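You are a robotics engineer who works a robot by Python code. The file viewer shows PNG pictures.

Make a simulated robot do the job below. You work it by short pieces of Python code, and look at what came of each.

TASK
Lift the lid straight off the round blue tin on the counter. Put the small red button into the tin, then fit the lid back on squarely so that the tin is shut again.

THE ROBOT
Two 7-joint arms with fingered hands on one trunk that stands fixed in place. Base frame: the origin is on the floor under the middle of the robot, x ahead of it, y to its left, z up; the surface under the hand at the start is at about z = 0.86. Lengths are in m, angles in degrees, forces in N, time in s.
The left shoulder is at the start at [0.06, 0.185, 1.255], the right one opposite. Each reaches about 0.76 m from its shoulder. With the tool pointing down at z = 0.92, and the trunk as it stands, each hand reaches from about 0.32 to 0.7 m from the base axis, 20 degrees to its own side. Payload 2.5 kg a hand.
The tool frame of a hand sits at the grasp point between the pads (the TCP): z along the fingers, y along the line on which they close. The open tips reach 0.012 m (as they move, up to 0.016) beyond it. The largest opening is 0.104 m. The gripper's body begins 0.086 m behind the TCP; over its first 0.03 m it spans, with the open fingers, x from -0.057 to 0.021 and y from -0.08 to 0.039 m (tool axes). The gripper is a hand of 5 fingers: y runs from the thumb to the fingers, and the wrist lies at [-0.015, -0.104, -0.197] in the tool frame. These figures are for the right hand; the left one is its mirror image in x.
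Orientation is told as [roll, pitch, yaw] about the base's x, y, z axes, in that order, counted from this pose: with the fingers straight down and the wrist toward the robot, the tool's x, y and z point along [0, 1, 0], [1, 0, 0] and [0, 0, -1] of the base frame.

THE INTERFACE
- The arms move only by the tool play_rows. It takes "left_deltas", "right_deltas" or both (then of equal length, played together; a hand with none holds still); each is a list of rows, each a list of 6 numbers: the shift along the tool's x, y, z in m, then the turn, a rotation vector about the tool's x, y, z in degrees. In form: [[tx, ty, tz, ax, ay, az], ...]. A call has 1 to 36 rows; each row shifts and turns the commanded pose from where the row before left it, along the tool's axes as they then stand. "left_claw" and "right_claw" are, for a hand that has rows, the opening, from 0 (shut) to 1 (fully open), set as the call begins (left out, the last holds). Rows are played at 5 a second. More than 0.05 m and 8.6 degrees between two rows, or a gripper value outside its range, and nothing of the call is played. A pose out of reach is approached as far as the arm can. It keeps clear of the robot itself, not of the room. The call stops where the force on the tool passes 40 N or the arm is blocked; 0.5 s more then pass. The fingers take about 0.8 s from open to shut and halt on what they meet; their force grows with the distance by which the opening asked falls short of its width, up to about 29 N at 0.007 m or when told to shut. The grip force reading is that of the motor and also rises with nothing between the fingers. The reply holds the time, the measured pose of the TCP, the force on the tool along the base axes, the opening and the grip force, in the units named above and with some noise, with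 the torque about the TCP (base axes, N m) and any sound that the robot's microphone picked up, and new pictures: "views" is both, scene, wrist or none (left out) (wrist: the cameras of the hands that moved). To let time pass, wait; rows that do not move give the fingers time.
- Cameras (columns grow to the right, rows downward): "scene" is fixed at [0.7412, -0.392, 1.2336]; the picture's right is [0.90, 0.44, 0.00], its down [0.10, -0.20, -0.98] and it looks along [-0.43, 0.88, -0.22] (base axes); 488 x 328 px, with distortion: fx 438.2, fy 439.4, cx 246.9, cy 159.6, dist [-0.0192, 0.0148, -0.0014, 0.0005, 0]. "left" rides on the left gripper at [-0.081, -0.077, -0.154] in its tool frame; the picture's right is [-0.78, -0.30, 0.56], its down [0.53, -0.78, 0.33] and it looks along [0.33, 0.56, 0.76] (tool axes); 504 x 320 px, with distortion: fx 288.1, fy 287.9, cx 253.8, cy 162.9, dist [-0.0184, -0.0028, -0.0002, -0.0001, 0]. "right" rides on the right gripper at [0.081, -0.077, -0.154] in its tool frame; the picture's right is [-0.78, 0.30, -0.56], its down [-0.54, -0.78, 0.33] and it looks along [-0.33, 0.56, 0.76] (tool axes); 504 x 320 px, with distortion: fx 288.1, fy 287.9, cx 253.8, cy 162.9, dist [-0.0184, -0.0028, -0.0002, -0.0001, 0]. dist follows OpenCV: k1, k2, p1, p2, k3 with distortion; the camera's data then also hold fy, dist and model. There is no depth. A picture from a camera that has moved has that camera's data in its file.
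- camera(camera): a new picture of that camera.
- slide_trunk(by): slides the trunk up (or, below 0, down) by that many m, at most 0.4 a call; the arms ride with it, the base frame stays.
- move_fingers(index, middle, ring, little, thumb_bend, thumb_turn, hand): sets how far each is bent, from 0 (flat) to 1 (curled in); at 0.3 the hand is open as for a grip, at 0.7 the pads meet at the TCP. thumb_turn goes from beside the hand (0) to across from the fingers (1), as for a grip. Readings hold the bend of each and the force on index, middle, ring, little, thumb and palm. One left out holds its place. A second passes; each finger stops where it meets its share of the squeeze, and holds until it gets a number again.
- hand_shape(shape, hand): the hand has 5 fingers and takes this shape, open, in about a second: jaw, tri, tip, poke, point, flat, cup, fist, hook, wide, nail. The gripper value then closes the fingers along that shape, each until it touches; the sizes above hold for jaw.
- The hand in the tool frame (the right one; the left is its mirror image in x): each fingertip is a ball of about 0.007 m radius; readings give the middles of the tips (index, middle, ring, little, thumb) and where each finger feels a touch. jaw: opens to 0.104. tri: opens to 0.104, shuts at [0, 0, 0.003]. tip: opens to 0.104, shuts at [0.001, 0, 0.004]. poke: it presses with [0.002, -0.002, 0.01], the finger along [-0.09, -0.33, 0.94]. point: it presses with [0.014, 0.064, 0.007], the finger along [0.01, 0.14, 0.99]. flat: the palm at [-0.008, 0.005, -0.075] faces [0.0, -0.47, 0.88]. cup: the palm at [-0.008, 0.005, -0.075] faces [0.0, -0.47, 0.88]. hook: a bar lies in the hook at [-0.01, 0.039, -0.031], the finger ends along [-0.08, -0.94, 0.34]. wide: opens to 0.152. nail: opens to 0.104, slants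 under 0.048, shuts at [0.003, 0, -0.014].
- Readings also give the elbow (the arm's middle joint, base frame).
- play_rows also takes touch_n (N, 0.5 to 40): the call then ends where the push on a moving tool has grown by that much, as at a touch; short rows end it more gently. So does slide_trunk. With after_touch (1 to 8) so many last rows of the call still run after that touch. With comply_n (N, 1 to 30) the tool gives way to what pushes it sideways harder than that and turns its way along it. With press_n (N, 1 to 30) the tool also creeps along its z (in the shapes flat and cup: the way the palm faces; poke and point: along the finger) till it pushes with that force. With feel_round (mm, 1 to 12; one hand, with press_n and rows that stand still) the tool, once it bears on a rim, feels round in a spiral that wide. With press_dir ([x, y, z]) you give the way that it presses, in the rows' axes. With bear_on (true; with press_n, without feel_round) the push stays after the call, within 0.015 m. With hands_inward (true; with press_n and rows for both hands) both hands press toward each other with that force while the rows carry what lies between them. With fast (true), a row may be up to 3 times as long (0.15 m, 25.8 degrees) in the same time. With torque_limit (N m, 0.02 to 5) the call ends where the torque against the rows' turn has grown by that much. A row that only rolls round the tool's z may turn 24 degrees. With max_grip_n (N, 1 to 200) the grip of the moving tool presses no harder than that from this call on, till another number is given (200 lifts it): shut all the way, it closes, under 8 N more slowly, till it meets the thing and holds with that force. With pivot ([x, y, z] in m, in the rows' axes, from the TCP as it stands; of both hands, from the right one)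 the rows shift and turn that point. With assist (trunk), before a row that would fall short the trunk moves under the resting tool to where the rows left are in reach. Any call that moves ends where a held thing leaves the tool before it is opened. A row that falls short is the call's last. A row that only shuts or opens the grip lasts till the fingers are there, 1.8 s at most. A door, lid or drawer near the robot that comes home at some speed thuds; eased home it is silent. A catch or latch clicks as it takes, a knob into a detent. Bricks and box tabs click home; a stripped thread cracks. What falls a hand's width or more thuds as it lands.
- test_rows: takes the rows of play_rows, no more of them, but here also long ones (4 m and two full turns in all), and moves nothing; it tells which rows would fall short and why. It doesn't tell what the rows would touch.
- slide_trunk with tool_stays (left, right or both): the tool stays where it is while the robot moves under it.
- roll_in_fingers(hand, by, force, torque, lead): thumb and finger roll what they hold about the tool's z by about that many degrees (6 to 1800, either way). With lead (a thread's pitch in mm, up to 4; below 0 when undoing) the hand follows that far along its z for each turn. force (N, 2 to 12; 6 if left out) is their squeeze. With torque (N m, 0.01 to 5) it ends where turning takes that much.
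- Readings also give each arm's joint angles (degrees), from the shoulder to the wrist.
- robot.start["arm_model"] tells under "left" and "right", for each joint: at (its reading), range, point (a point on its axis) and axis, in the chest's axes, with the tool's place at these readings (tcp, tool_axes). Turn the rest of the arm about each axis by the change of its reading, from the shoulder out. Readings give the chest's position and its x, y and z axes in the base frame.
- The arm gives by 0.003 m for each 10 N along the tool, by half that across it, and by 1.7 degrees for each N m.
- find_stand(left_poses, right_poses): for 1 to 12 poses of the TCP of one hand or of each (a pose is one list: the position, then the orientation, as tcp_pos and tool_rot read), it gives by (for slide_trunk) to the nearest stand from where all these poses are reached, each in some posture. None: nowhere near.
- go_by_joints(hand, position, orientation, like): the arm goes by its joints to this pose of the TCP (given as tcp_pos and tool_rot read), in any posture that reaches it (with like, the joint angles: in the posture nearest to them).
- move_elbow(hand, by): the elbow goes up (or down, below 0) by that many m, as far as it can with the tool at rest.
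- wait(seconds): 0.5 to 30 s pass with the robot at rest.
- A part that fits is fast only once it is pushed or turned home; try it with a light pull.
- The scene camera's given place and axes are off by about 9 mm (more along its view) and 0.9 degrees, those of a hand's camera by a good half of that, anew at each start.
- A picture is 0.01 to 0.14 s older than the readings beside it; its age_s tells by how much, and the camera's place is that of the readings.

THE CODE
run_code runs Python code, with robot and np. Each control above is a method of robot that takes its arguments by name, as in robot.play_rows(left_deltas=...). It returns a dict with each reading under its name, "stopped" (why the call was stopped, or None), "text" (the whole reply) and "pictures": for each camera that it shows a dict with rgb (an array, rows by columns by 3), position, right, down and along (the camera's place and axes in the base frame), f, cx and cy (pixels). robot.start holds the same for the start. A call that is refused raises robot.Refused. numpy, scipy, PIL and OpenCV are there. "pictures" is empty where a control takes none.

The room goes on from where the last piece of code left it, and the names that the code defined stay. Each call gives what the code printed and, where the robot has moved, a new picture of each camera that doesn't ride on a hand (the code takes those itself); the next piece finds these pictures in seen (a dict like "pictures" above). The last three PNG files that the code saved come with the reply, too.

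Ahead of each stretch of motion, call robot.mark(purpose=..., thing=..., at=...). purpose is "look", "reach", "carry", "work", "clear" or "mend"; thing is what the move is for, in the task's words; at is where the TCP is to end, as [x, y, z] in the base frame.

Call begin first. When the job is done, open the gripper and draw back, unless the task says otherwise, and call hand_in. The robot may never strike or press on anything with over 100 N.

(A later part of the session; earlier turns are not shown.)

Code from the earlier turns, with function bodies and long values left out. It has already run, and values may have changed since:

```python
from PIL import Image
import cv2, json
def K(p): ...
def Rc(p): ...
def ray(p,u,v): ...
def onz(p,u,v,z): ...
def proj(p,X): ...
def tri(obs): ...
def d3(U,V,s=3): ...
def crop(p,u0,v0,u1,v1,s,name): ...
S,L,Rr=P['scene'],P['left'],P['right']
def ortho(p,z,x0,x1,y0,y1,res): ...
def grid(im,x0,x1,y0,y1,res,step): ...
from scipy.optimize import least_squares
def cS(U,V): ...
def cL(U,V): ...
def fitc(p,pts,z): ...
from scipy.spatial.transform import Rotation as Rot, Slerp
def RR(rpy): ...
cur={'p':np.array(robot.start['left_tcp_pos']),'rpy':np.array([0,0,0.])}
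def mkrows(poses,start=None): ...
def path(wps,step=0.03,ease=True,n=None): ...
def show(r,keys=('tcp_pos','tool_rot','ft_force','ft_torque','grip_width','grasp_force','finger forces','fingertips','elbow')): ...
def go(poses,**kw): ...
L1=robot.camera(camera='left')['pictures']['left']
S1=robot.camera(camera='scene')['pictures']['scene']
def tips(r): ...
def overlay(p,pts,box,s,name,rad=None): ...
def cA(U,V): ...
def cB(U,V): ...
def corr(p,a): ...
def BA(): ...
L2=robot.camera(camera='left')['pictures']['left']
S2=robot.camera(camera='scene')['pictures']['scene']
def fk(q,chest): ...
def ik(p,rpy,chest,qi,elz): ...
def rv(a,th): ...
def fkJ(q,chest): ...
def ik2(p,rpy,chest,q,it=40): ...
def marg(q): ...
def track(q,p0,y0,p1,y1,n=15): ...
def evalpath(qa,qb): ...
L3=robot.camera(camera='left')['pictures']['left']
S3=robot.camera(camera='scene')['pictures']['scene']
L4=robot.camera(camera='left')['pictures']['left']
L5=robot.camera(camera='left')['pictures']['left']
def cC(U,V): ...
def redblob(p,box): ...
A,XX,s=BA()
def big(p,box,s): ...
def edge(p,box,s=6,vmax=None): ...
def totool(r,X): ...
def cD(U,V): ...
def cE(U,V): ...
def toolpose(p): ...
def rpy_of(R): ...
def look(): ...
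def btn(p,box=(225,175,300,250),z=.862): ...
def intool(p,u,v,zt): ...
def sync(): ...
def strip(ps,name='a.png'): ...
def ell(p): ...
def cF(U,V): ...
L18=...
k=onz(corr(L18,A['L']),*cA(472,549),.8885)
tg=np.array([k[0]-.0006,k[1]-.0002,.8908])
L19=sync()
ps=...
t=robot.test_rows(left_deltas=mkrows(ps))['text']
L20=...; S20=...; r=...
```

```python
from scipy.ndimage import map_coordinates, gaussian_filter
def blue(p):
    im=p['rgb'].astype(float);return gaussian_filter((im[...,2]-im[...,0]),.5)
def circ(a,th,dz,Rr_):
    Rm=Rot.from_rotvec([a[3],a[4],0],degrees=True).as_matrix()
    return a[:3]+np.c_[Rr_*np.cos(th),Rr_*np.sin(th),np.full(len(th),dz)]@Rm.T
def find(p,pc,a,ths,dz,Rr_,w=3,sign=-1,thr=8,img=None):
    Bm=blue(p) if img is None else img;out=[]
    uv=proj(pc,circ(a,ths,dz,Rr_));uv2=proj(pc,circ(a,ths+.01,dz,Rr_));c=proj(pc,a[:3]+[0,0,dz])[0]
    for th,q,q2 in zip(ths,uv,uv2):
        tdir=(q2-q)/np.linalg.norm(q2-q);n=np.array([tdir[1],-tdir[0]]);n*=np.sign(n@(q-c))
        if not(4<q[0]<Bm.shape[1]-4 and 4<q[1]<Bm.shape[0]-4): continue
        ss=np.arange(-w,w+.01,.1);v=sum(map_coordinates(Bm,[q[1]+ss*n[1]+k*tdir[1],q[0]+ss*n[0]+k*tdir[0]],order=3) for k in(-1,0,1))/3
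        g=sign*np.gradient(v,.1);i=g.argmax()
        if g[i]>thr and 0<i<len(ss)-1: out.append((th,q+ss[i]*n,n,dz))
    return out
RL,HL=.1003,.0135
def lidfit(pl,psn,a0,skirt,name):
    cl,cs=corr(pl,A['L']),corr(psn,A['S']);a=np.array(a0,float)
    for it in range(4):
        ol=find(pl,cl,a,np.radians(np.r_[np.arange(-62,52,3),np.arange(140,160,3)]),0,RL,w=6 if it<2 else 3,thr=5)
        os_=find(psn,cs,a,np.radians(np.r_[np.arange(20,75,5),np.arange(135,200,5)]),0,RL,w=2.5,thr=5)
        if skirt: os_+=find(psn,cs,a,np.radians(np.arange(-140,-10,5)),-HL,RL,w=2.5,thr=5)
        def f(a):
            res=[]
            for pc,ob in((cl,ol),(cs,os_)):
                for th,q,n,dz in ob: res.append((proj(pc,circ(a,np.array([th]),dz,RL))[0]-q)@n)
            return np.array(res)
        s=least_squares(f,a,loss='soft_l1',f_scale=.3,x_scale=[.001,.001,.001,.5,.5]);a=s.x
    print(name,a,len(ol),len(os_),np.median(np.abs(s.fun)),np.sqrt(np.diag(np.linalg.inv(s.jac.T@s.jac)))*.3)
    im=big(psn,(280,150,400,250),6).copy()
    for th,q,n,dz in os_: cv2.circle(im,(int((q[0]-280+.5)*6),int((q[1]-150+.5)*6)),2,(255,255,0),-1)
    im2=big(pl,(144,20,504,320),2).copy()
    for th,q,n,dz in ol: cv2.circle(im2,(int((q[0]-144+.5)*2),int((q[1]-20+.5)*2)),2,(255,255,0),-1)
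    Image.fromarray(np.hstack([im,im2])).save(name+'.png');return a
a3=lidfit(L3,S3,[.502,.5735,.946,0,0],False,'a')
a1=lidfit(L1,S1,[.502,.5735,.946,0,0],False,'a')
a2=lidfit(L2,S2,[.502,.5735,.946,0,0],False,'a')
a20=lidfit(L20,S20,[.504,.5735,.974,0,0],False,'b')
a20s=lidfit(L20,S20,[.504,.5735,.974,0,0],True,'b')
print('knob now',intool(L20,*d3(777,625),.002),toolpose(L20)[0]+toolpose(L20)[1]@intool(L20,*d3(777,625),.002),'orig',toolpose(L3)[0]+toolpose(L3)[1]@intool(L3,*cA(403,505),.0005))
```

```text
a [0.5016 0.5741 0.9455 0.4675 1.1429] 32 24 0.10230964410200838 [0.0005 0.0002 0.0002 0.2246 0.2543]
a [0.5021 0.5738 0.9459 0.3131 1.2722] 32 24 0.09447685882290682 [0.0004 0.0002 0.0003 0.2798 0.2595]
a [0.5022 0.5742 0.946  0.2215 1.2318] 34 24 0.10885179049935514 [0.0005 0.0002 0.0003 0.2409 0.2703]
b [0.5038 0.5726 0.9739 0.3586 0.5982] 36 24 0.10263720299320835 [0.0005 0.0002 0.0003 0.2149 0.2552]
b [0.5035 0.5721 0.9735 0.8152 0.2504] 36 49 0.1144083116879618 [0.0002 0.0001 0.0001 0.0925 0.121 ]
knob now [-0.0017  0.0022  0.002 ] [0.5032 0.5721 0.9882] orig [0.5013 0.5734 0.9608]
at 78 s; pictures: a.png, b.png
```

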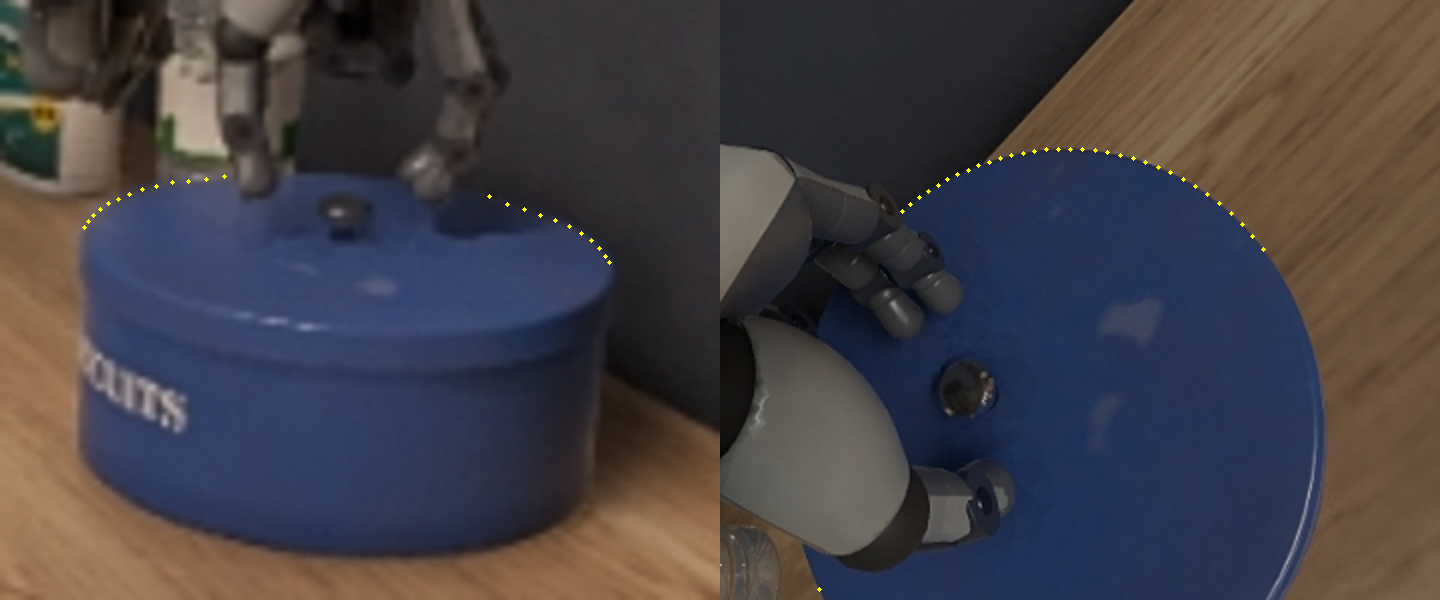

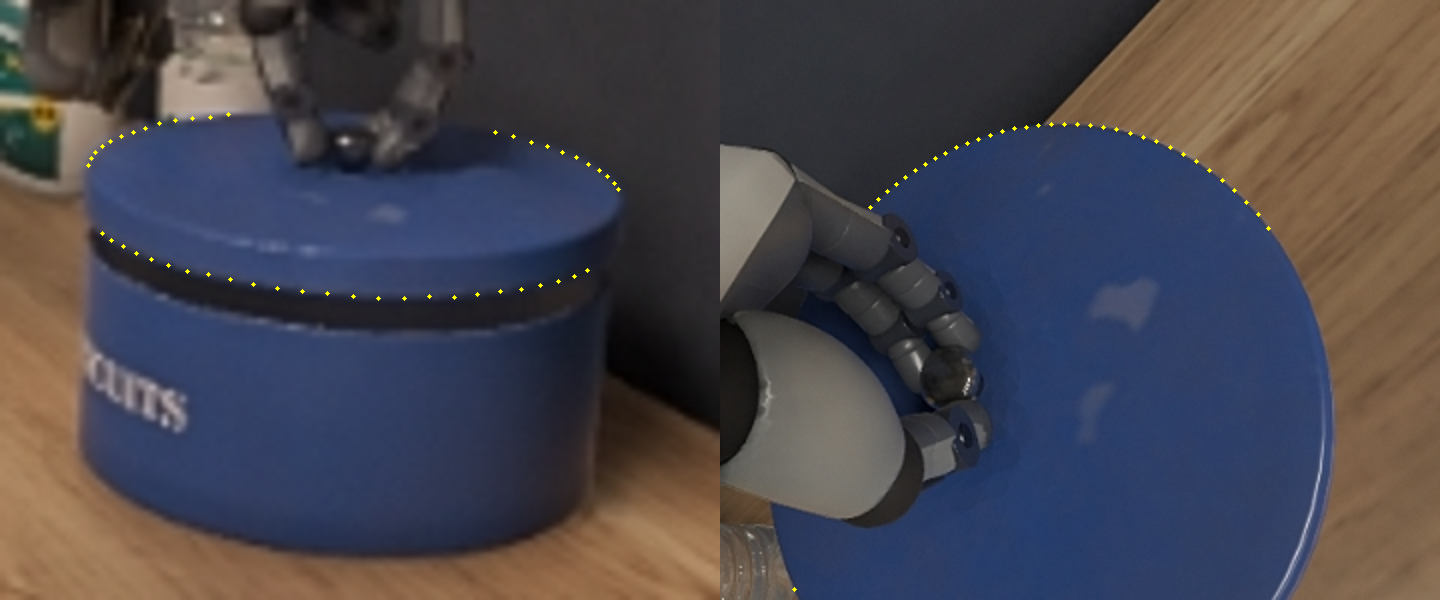

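```python
ref=(a1+a2+a3)/3
robot.mark(purpose='work',thing='lid of the blue tin',at=[.4995,.5735,.962])
p0=cur['p'].copy();d=np.r_[ref[:2]-a20[:2],0];print(d)
# pitch about base y by +0.4 deg, told in the hand's rpy
E5=rpy_of(Rot.from_rotvec([0,.4,0],degrees=True).as_matrix()@RR([0,0,30]))
r=go([(p0+d*.7+[0,0,-.004],E5),(p0+d+[0,0,-.008],E5),(p0+d+[0,0,-.0105],E5),(p0+d+[0,0,-.0105],E5)])
show(r,('tcp_pos','tool_rot','ft_force','grip_width'))
L21=sync();S21=robot.camera(camera='scene')['pictures']['scene'];print(cur['p'])
a21=lidfit(L21,S21,a20+np.r_[d[:2],-.0105,0,0],False,'a');print(a21-ref)
Image.fromarray(np.vstack([big(S3,(280,175,400,250),8),big(S21,(280,175,400,250),8)])).save('b.png')
```

```text
[-0.0018  0.0014  0.    ]
t 78.9 stopped None
  tcp_pos [0.4993, 0.5727, 0.9789]
  tool_rot [-0.1, 0.3, 30.3]
  ft_force [-0.2, -0.7, -1.0]
  grip_width 0.0117
  > left joints allow a turn about the tool's z of: [20.0, -60.0]
[0.4986 0.5739 0.9792]
a [0.5015 0.5737 0.9635 0.3323 1.2295] 36 24 0.10005198967181206 [0.0004 0.0002 0.0002 0.2049 0.231 ]
[-0.0004 -0.0003  0.0177 -0.0017  0.0138]
at 79 s; pictures: scene, a.png, b.png
```

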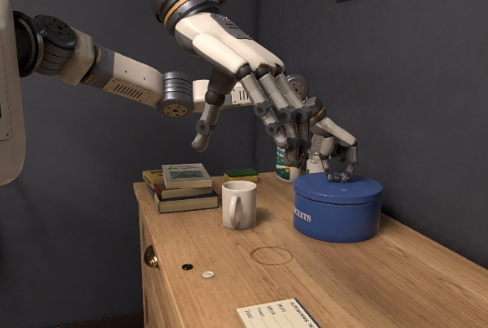

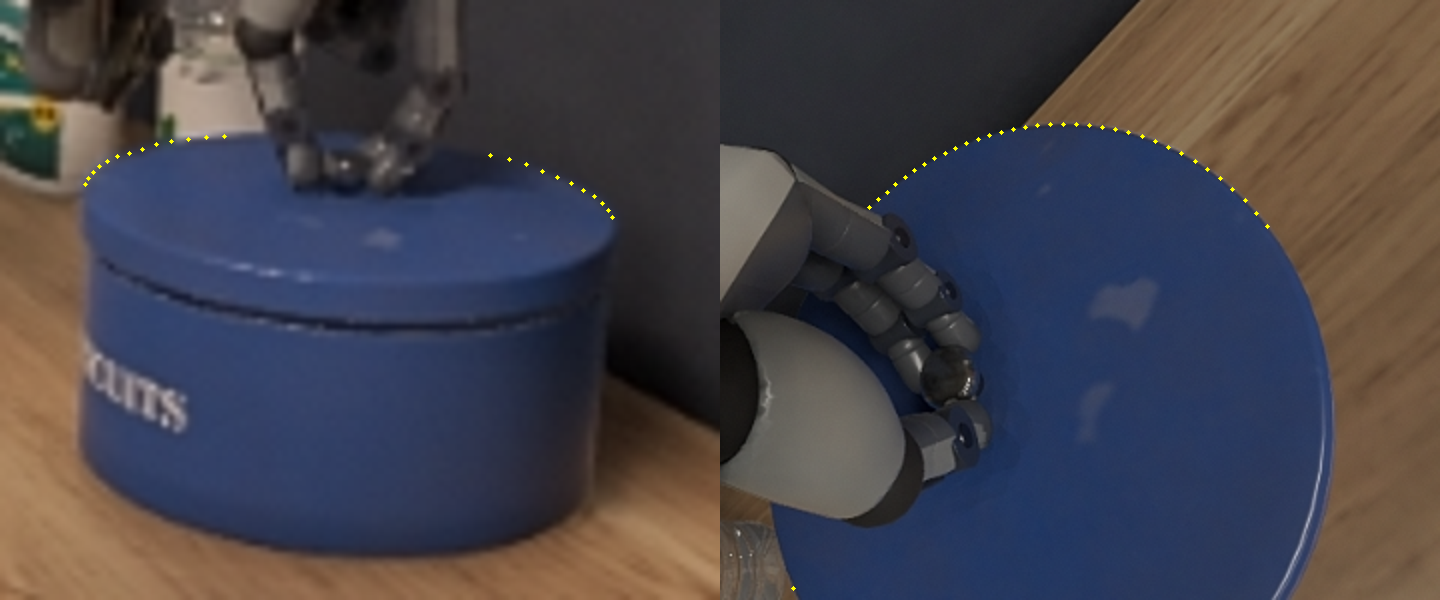

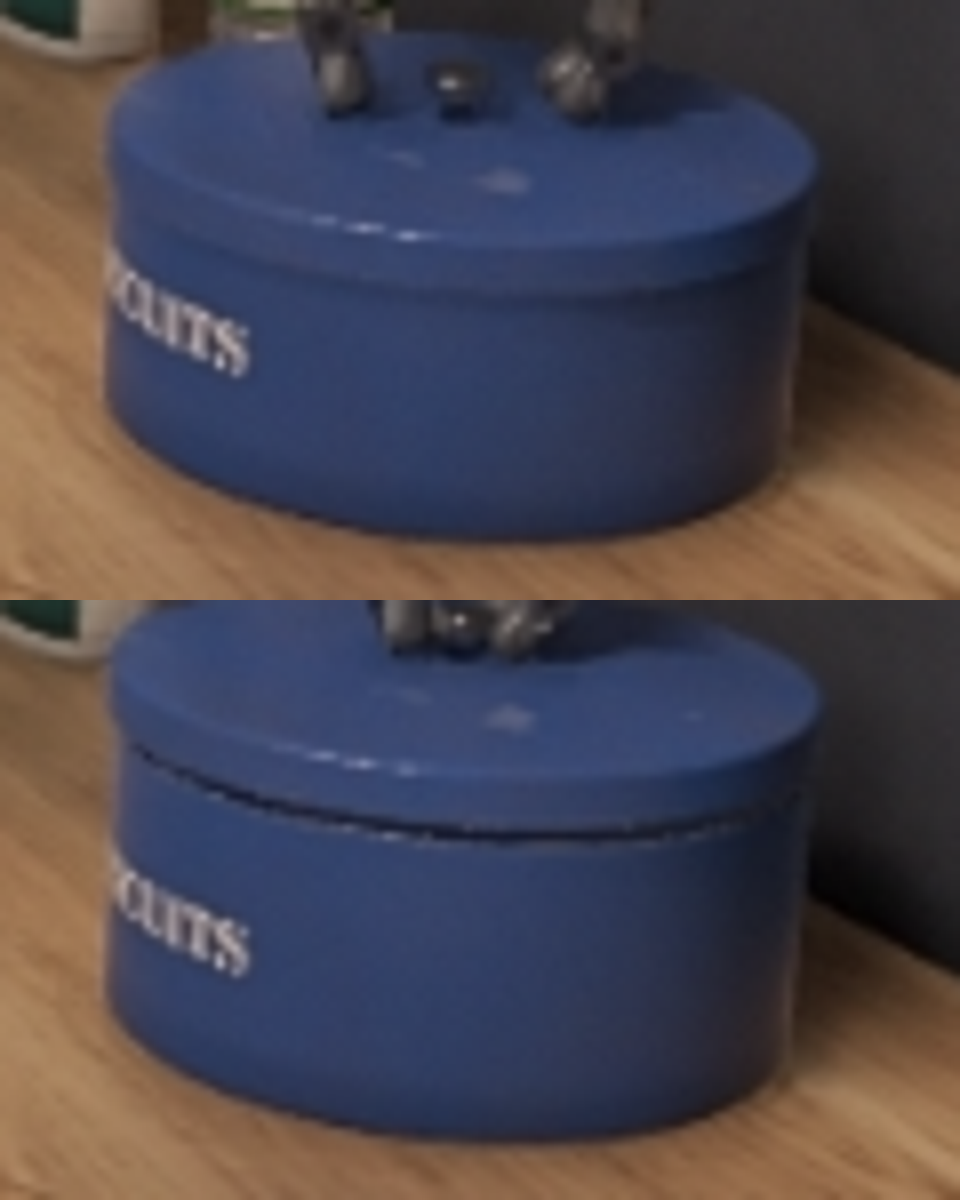

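```python
p0=cur['p'].copy()
r=go([(p0+[.0003,.0002,-z],E5) for z in (.003,.006,.009,.012,.015,.018,.020)],touch_n=7)
show(r,('tcp_pos','tool_rot','ft_force','ft_torque','grip_width','finger forces'))
L22=sync();S22=robot.camera(camera='scene')['pictures']['scene'];print(cur['p'])
a22=lidfit(L22,S22,np.r_[ref[:2],a21[2]+cur['p'][2]-p0[2],ref[3:]],False,'a');print(a22-ref)
Image.fromarray(np.vstack([big(S3,(280,175,400,250),8),big(S22,(280,175,400,250),8)])).save('b.png')
```

```text
t 80.5 stopped None
  tcp_pos [0.5002, 0.5739, 0.961]
  tool_rot [-0.1, 0.2, 30.3]
  ft_force [-0.4, 0.1, 2.5]
  ft_torque [-0.01, 0.07, 0.01]
  grip_width 0.0117
  finger forces [10.6, 12.1, 0.1, 0.0, 19.5, 0.1]
  > left joints allow a turn about the tool's z of: [20.0, -60.0]
  > heard: snap
[0.4991 0.5751 0.9609]
a [0.5018 0.5748 0.9454 0.2626 1.1066] 36 24 0.09988443631853719 [0.0004 0.0002 0.0002 0.2023 0.2519]
[-0.0001  0.0008 -0.0004 -0.0715 -0.109 ]
at 81 s; pictures: scene, a.png, b.png
```

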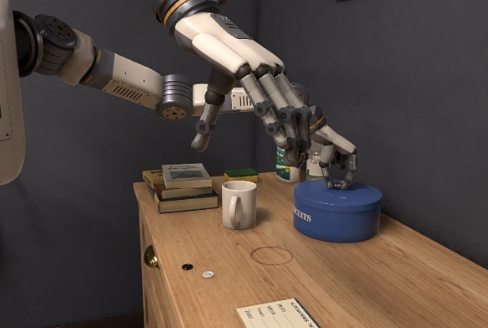

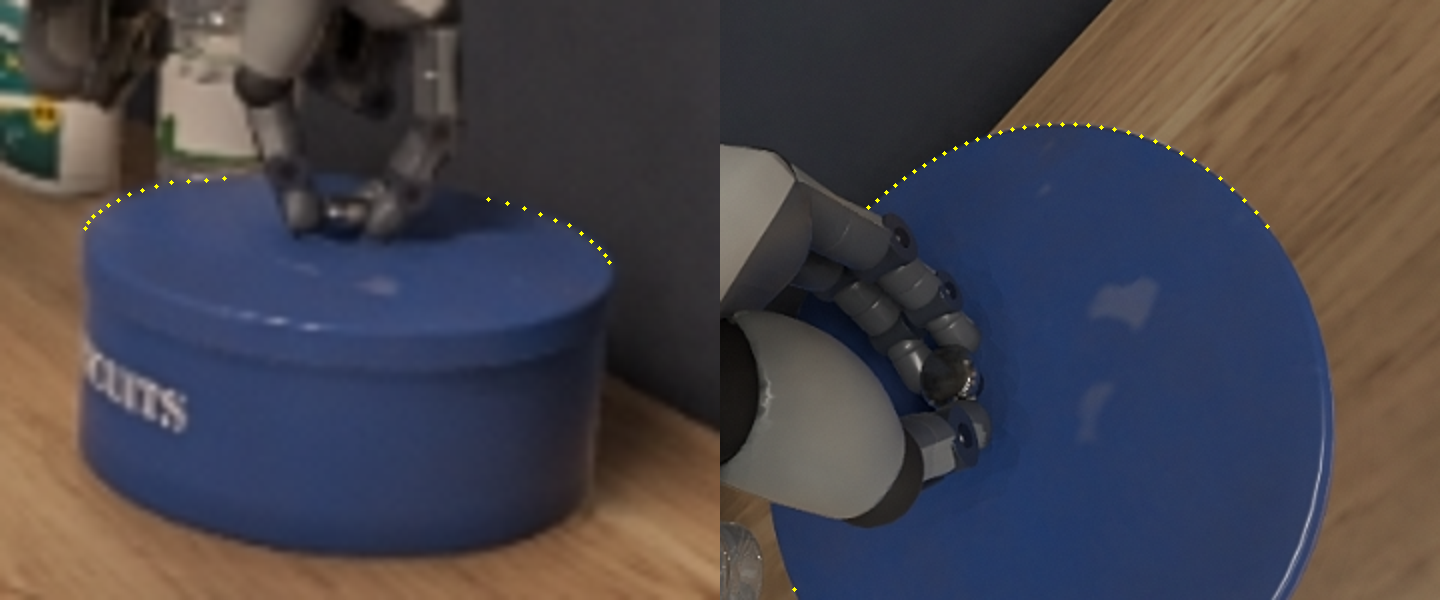

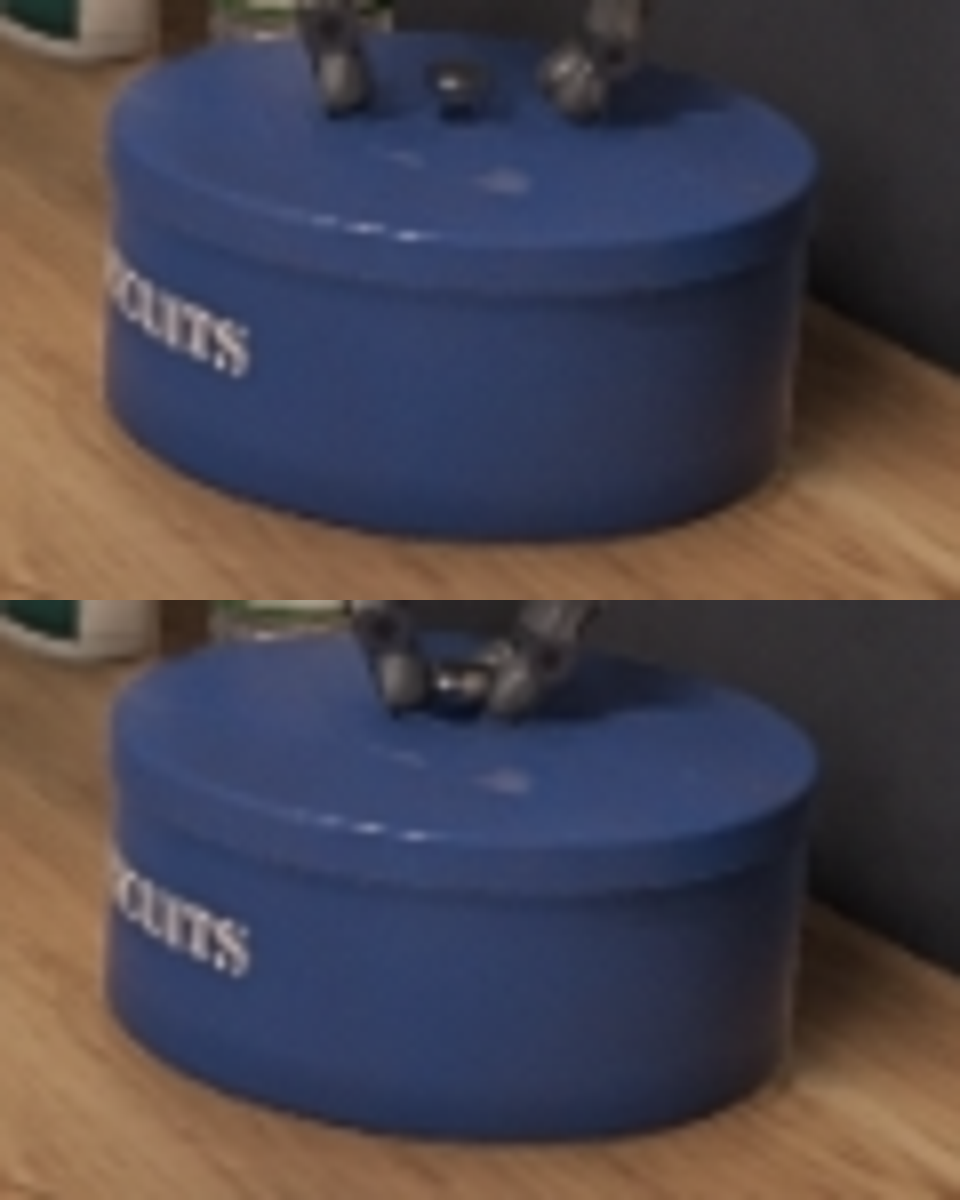

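```python
r=robot.play_rows(left_deltas=[[0]*6]*4,press_n=10)
show(r,('tcp_pos','ft_force','mean force','grip_width'))
p0=np.array(r['left_tcp_pos']);cur['p']=p0.copy()
robot.mark(purpose='clear',thing='lid of the blue tin',at=[.42,.48,1.08])
r=go([(p0+[0,0,z],E5) for z in (.001,.002,.003)],left_claw=.5)
show(r,('tcp_pos','ft_force','grip_width','grasp_force','finger forces'))
if r['left_grip_width']>.035:
    cur['p']=np.array(r['left_tcp_pos'])
    ps=path([([.497,.571,1.0],[0,0,30]),([.465,.53,1.055],[0,0,30]),([.43,.48,1.08],[0,0,30])],step=.03)
    t=robot.test_rows(left_deltas=mkrows(ps))['text'];print(t)
    r=go(ps,left_claw=1.0) if False else go(ps,left_claw=.8)
    show(r,('tcp_pos','ft_force','grip_width'))
L23=sync();S23=robot.camera(camera='scene')['pictures']['scene']
overlay(L23,[],(0,0,504,320),3,'a.png')
Image.fromarray(np.vstack([big(S,(280,165,400,250),7),big(S23,(280,165,400,250),7)])).save('b.png')
Image.fromarray(np.vstack([big(S,(120,110,440,328),3),big(S23,(120,110,440,328),3)])).save('c.png')
```

```text
t 81.5 stopped None
  tcp_pos [0.5003, 0.574, 0.961]
  ft_force [-1.9, -1.2, 9.3]
  mean force [-0.53, -0.16, 6.7]
  grip_width 0.0113
  > left joints allow a turn about the tool's z of: [20.0, -60.0]
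t 82.6 stopped None
  tcp_pos [0.4981, 0.574, 0.96]
  ft_force [-0.4, -0.8, 3.0]
  grip_width 0.0663
  grasp_force 0.0
  finger forces [3.3, 0.1, 0.0, 0.0, 0.0, 0.1]
  > left joints allow a turn about the tool's z of: [20.0, -60.0]
every row is in reach
left fingertips at the last pose, as now bent (base frame): [[0.475, 0.495, 1.075], [0.463, 0.508, 1.075], [0.413, 0.498, 1.137], [0.407, 0.508, 1.142], [0.395, 0.459, 1.076]]
t 84.9 stopped None
  tcp_pos [0.4321, 0.4797, 1.0785]
  ft_force [1.6, -0.3, -0.1]
  grip_width 0.0818
  > left joints allow a turn about the tool's z of: [100.0, -60.0]
at 85 s; pictures: scene, a.png, b.png, c.png
```

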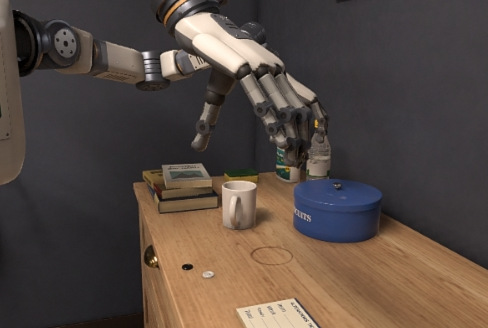

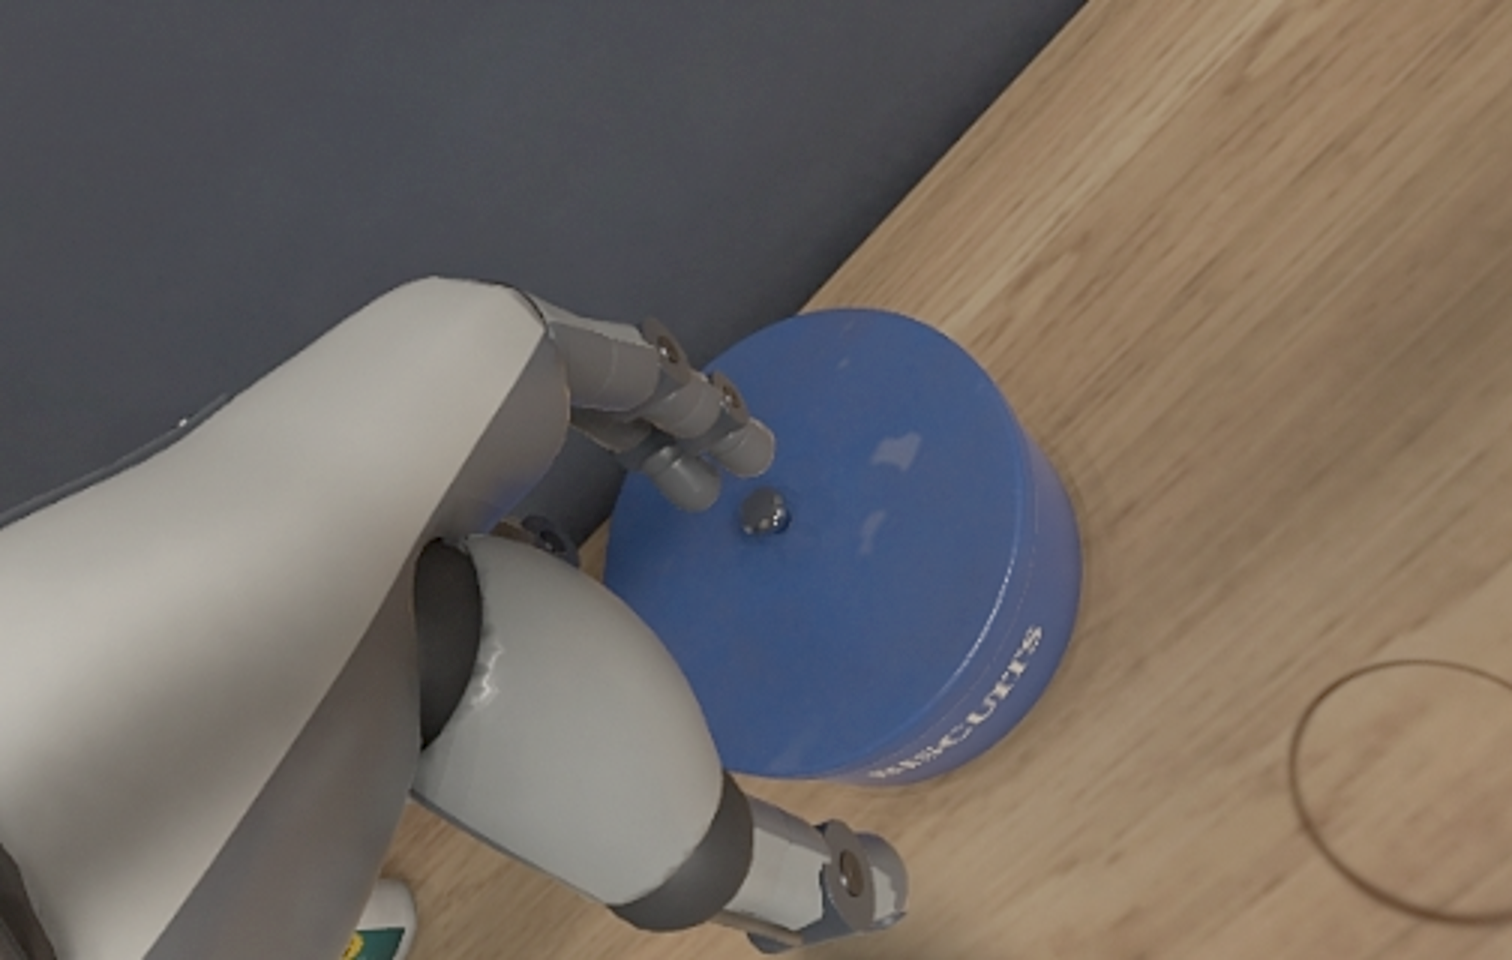

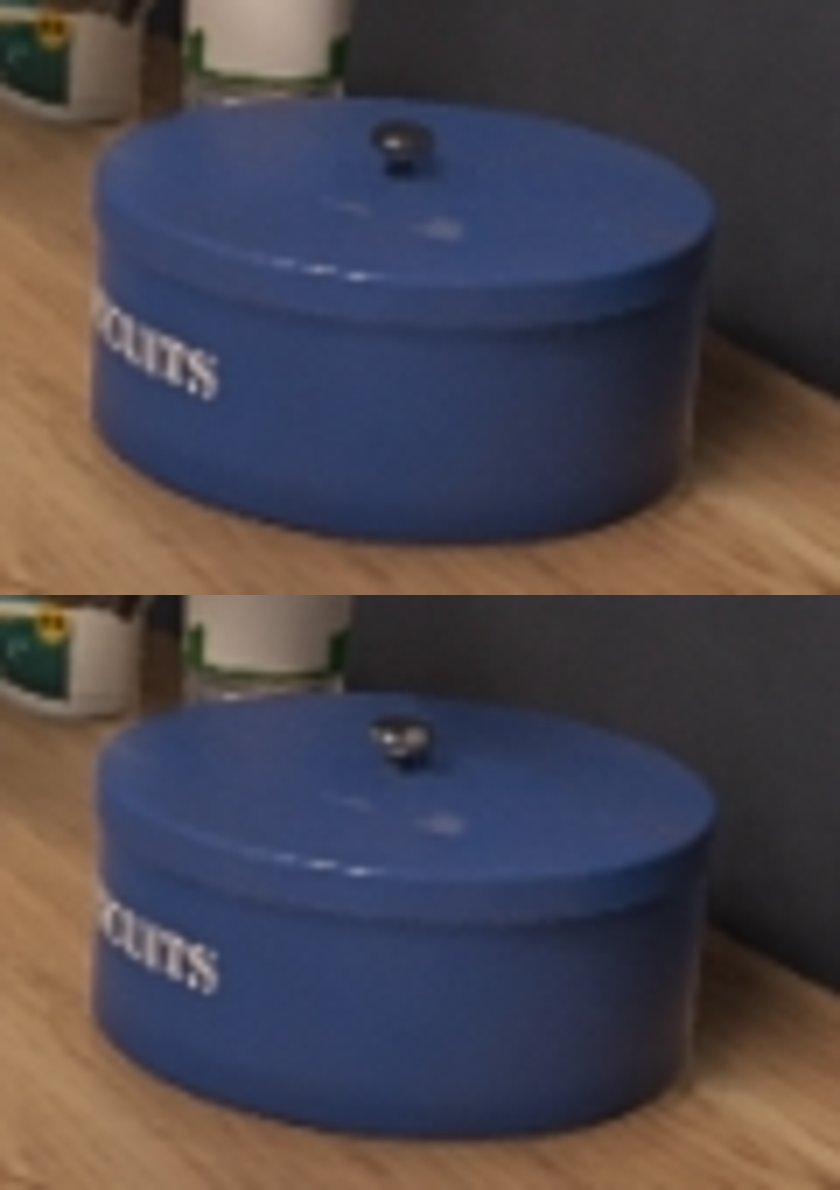

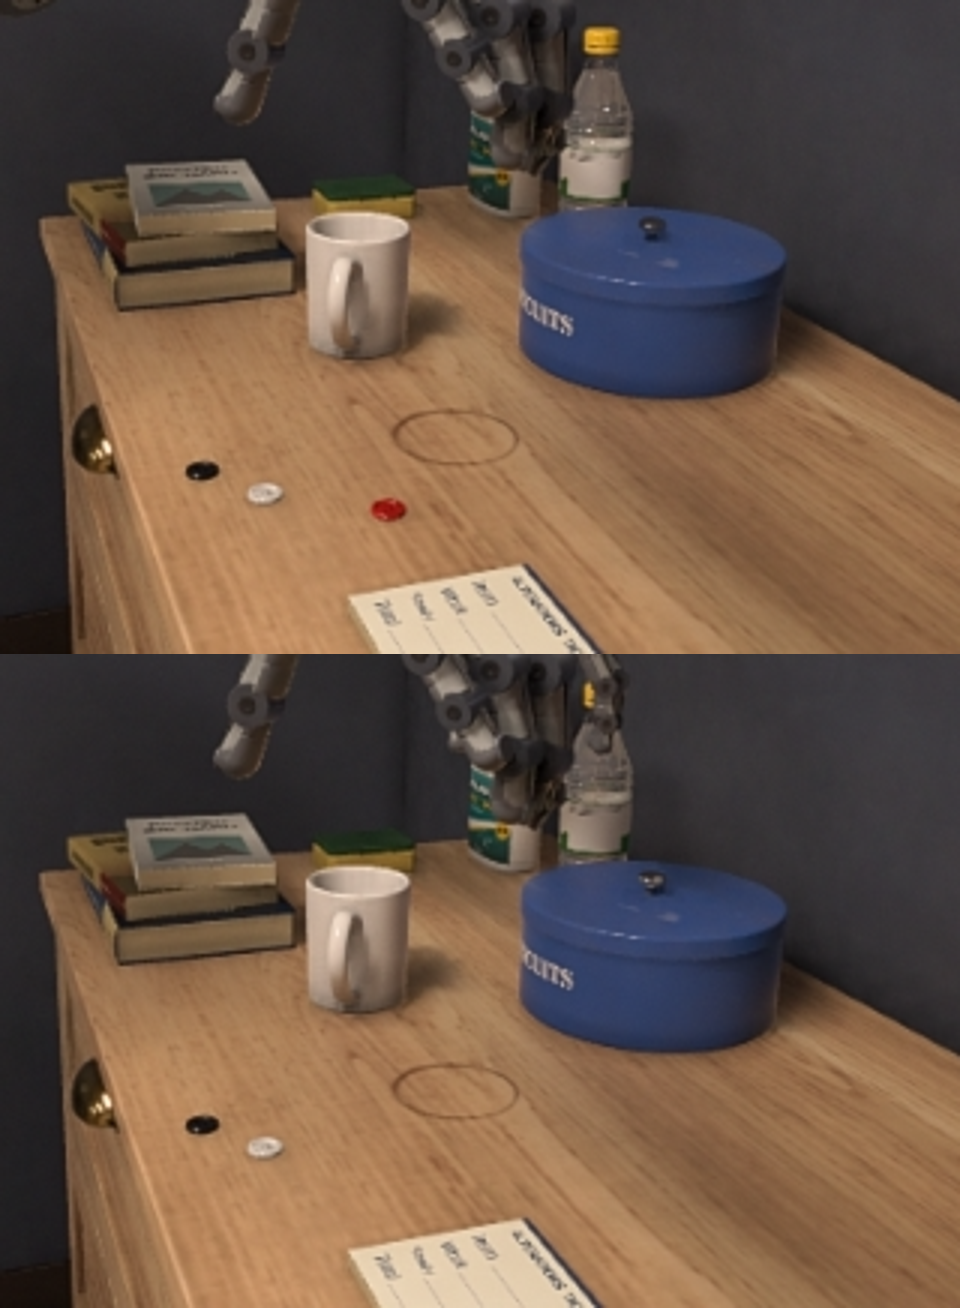

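Request:
hand_in()

```text
Handed in.
```

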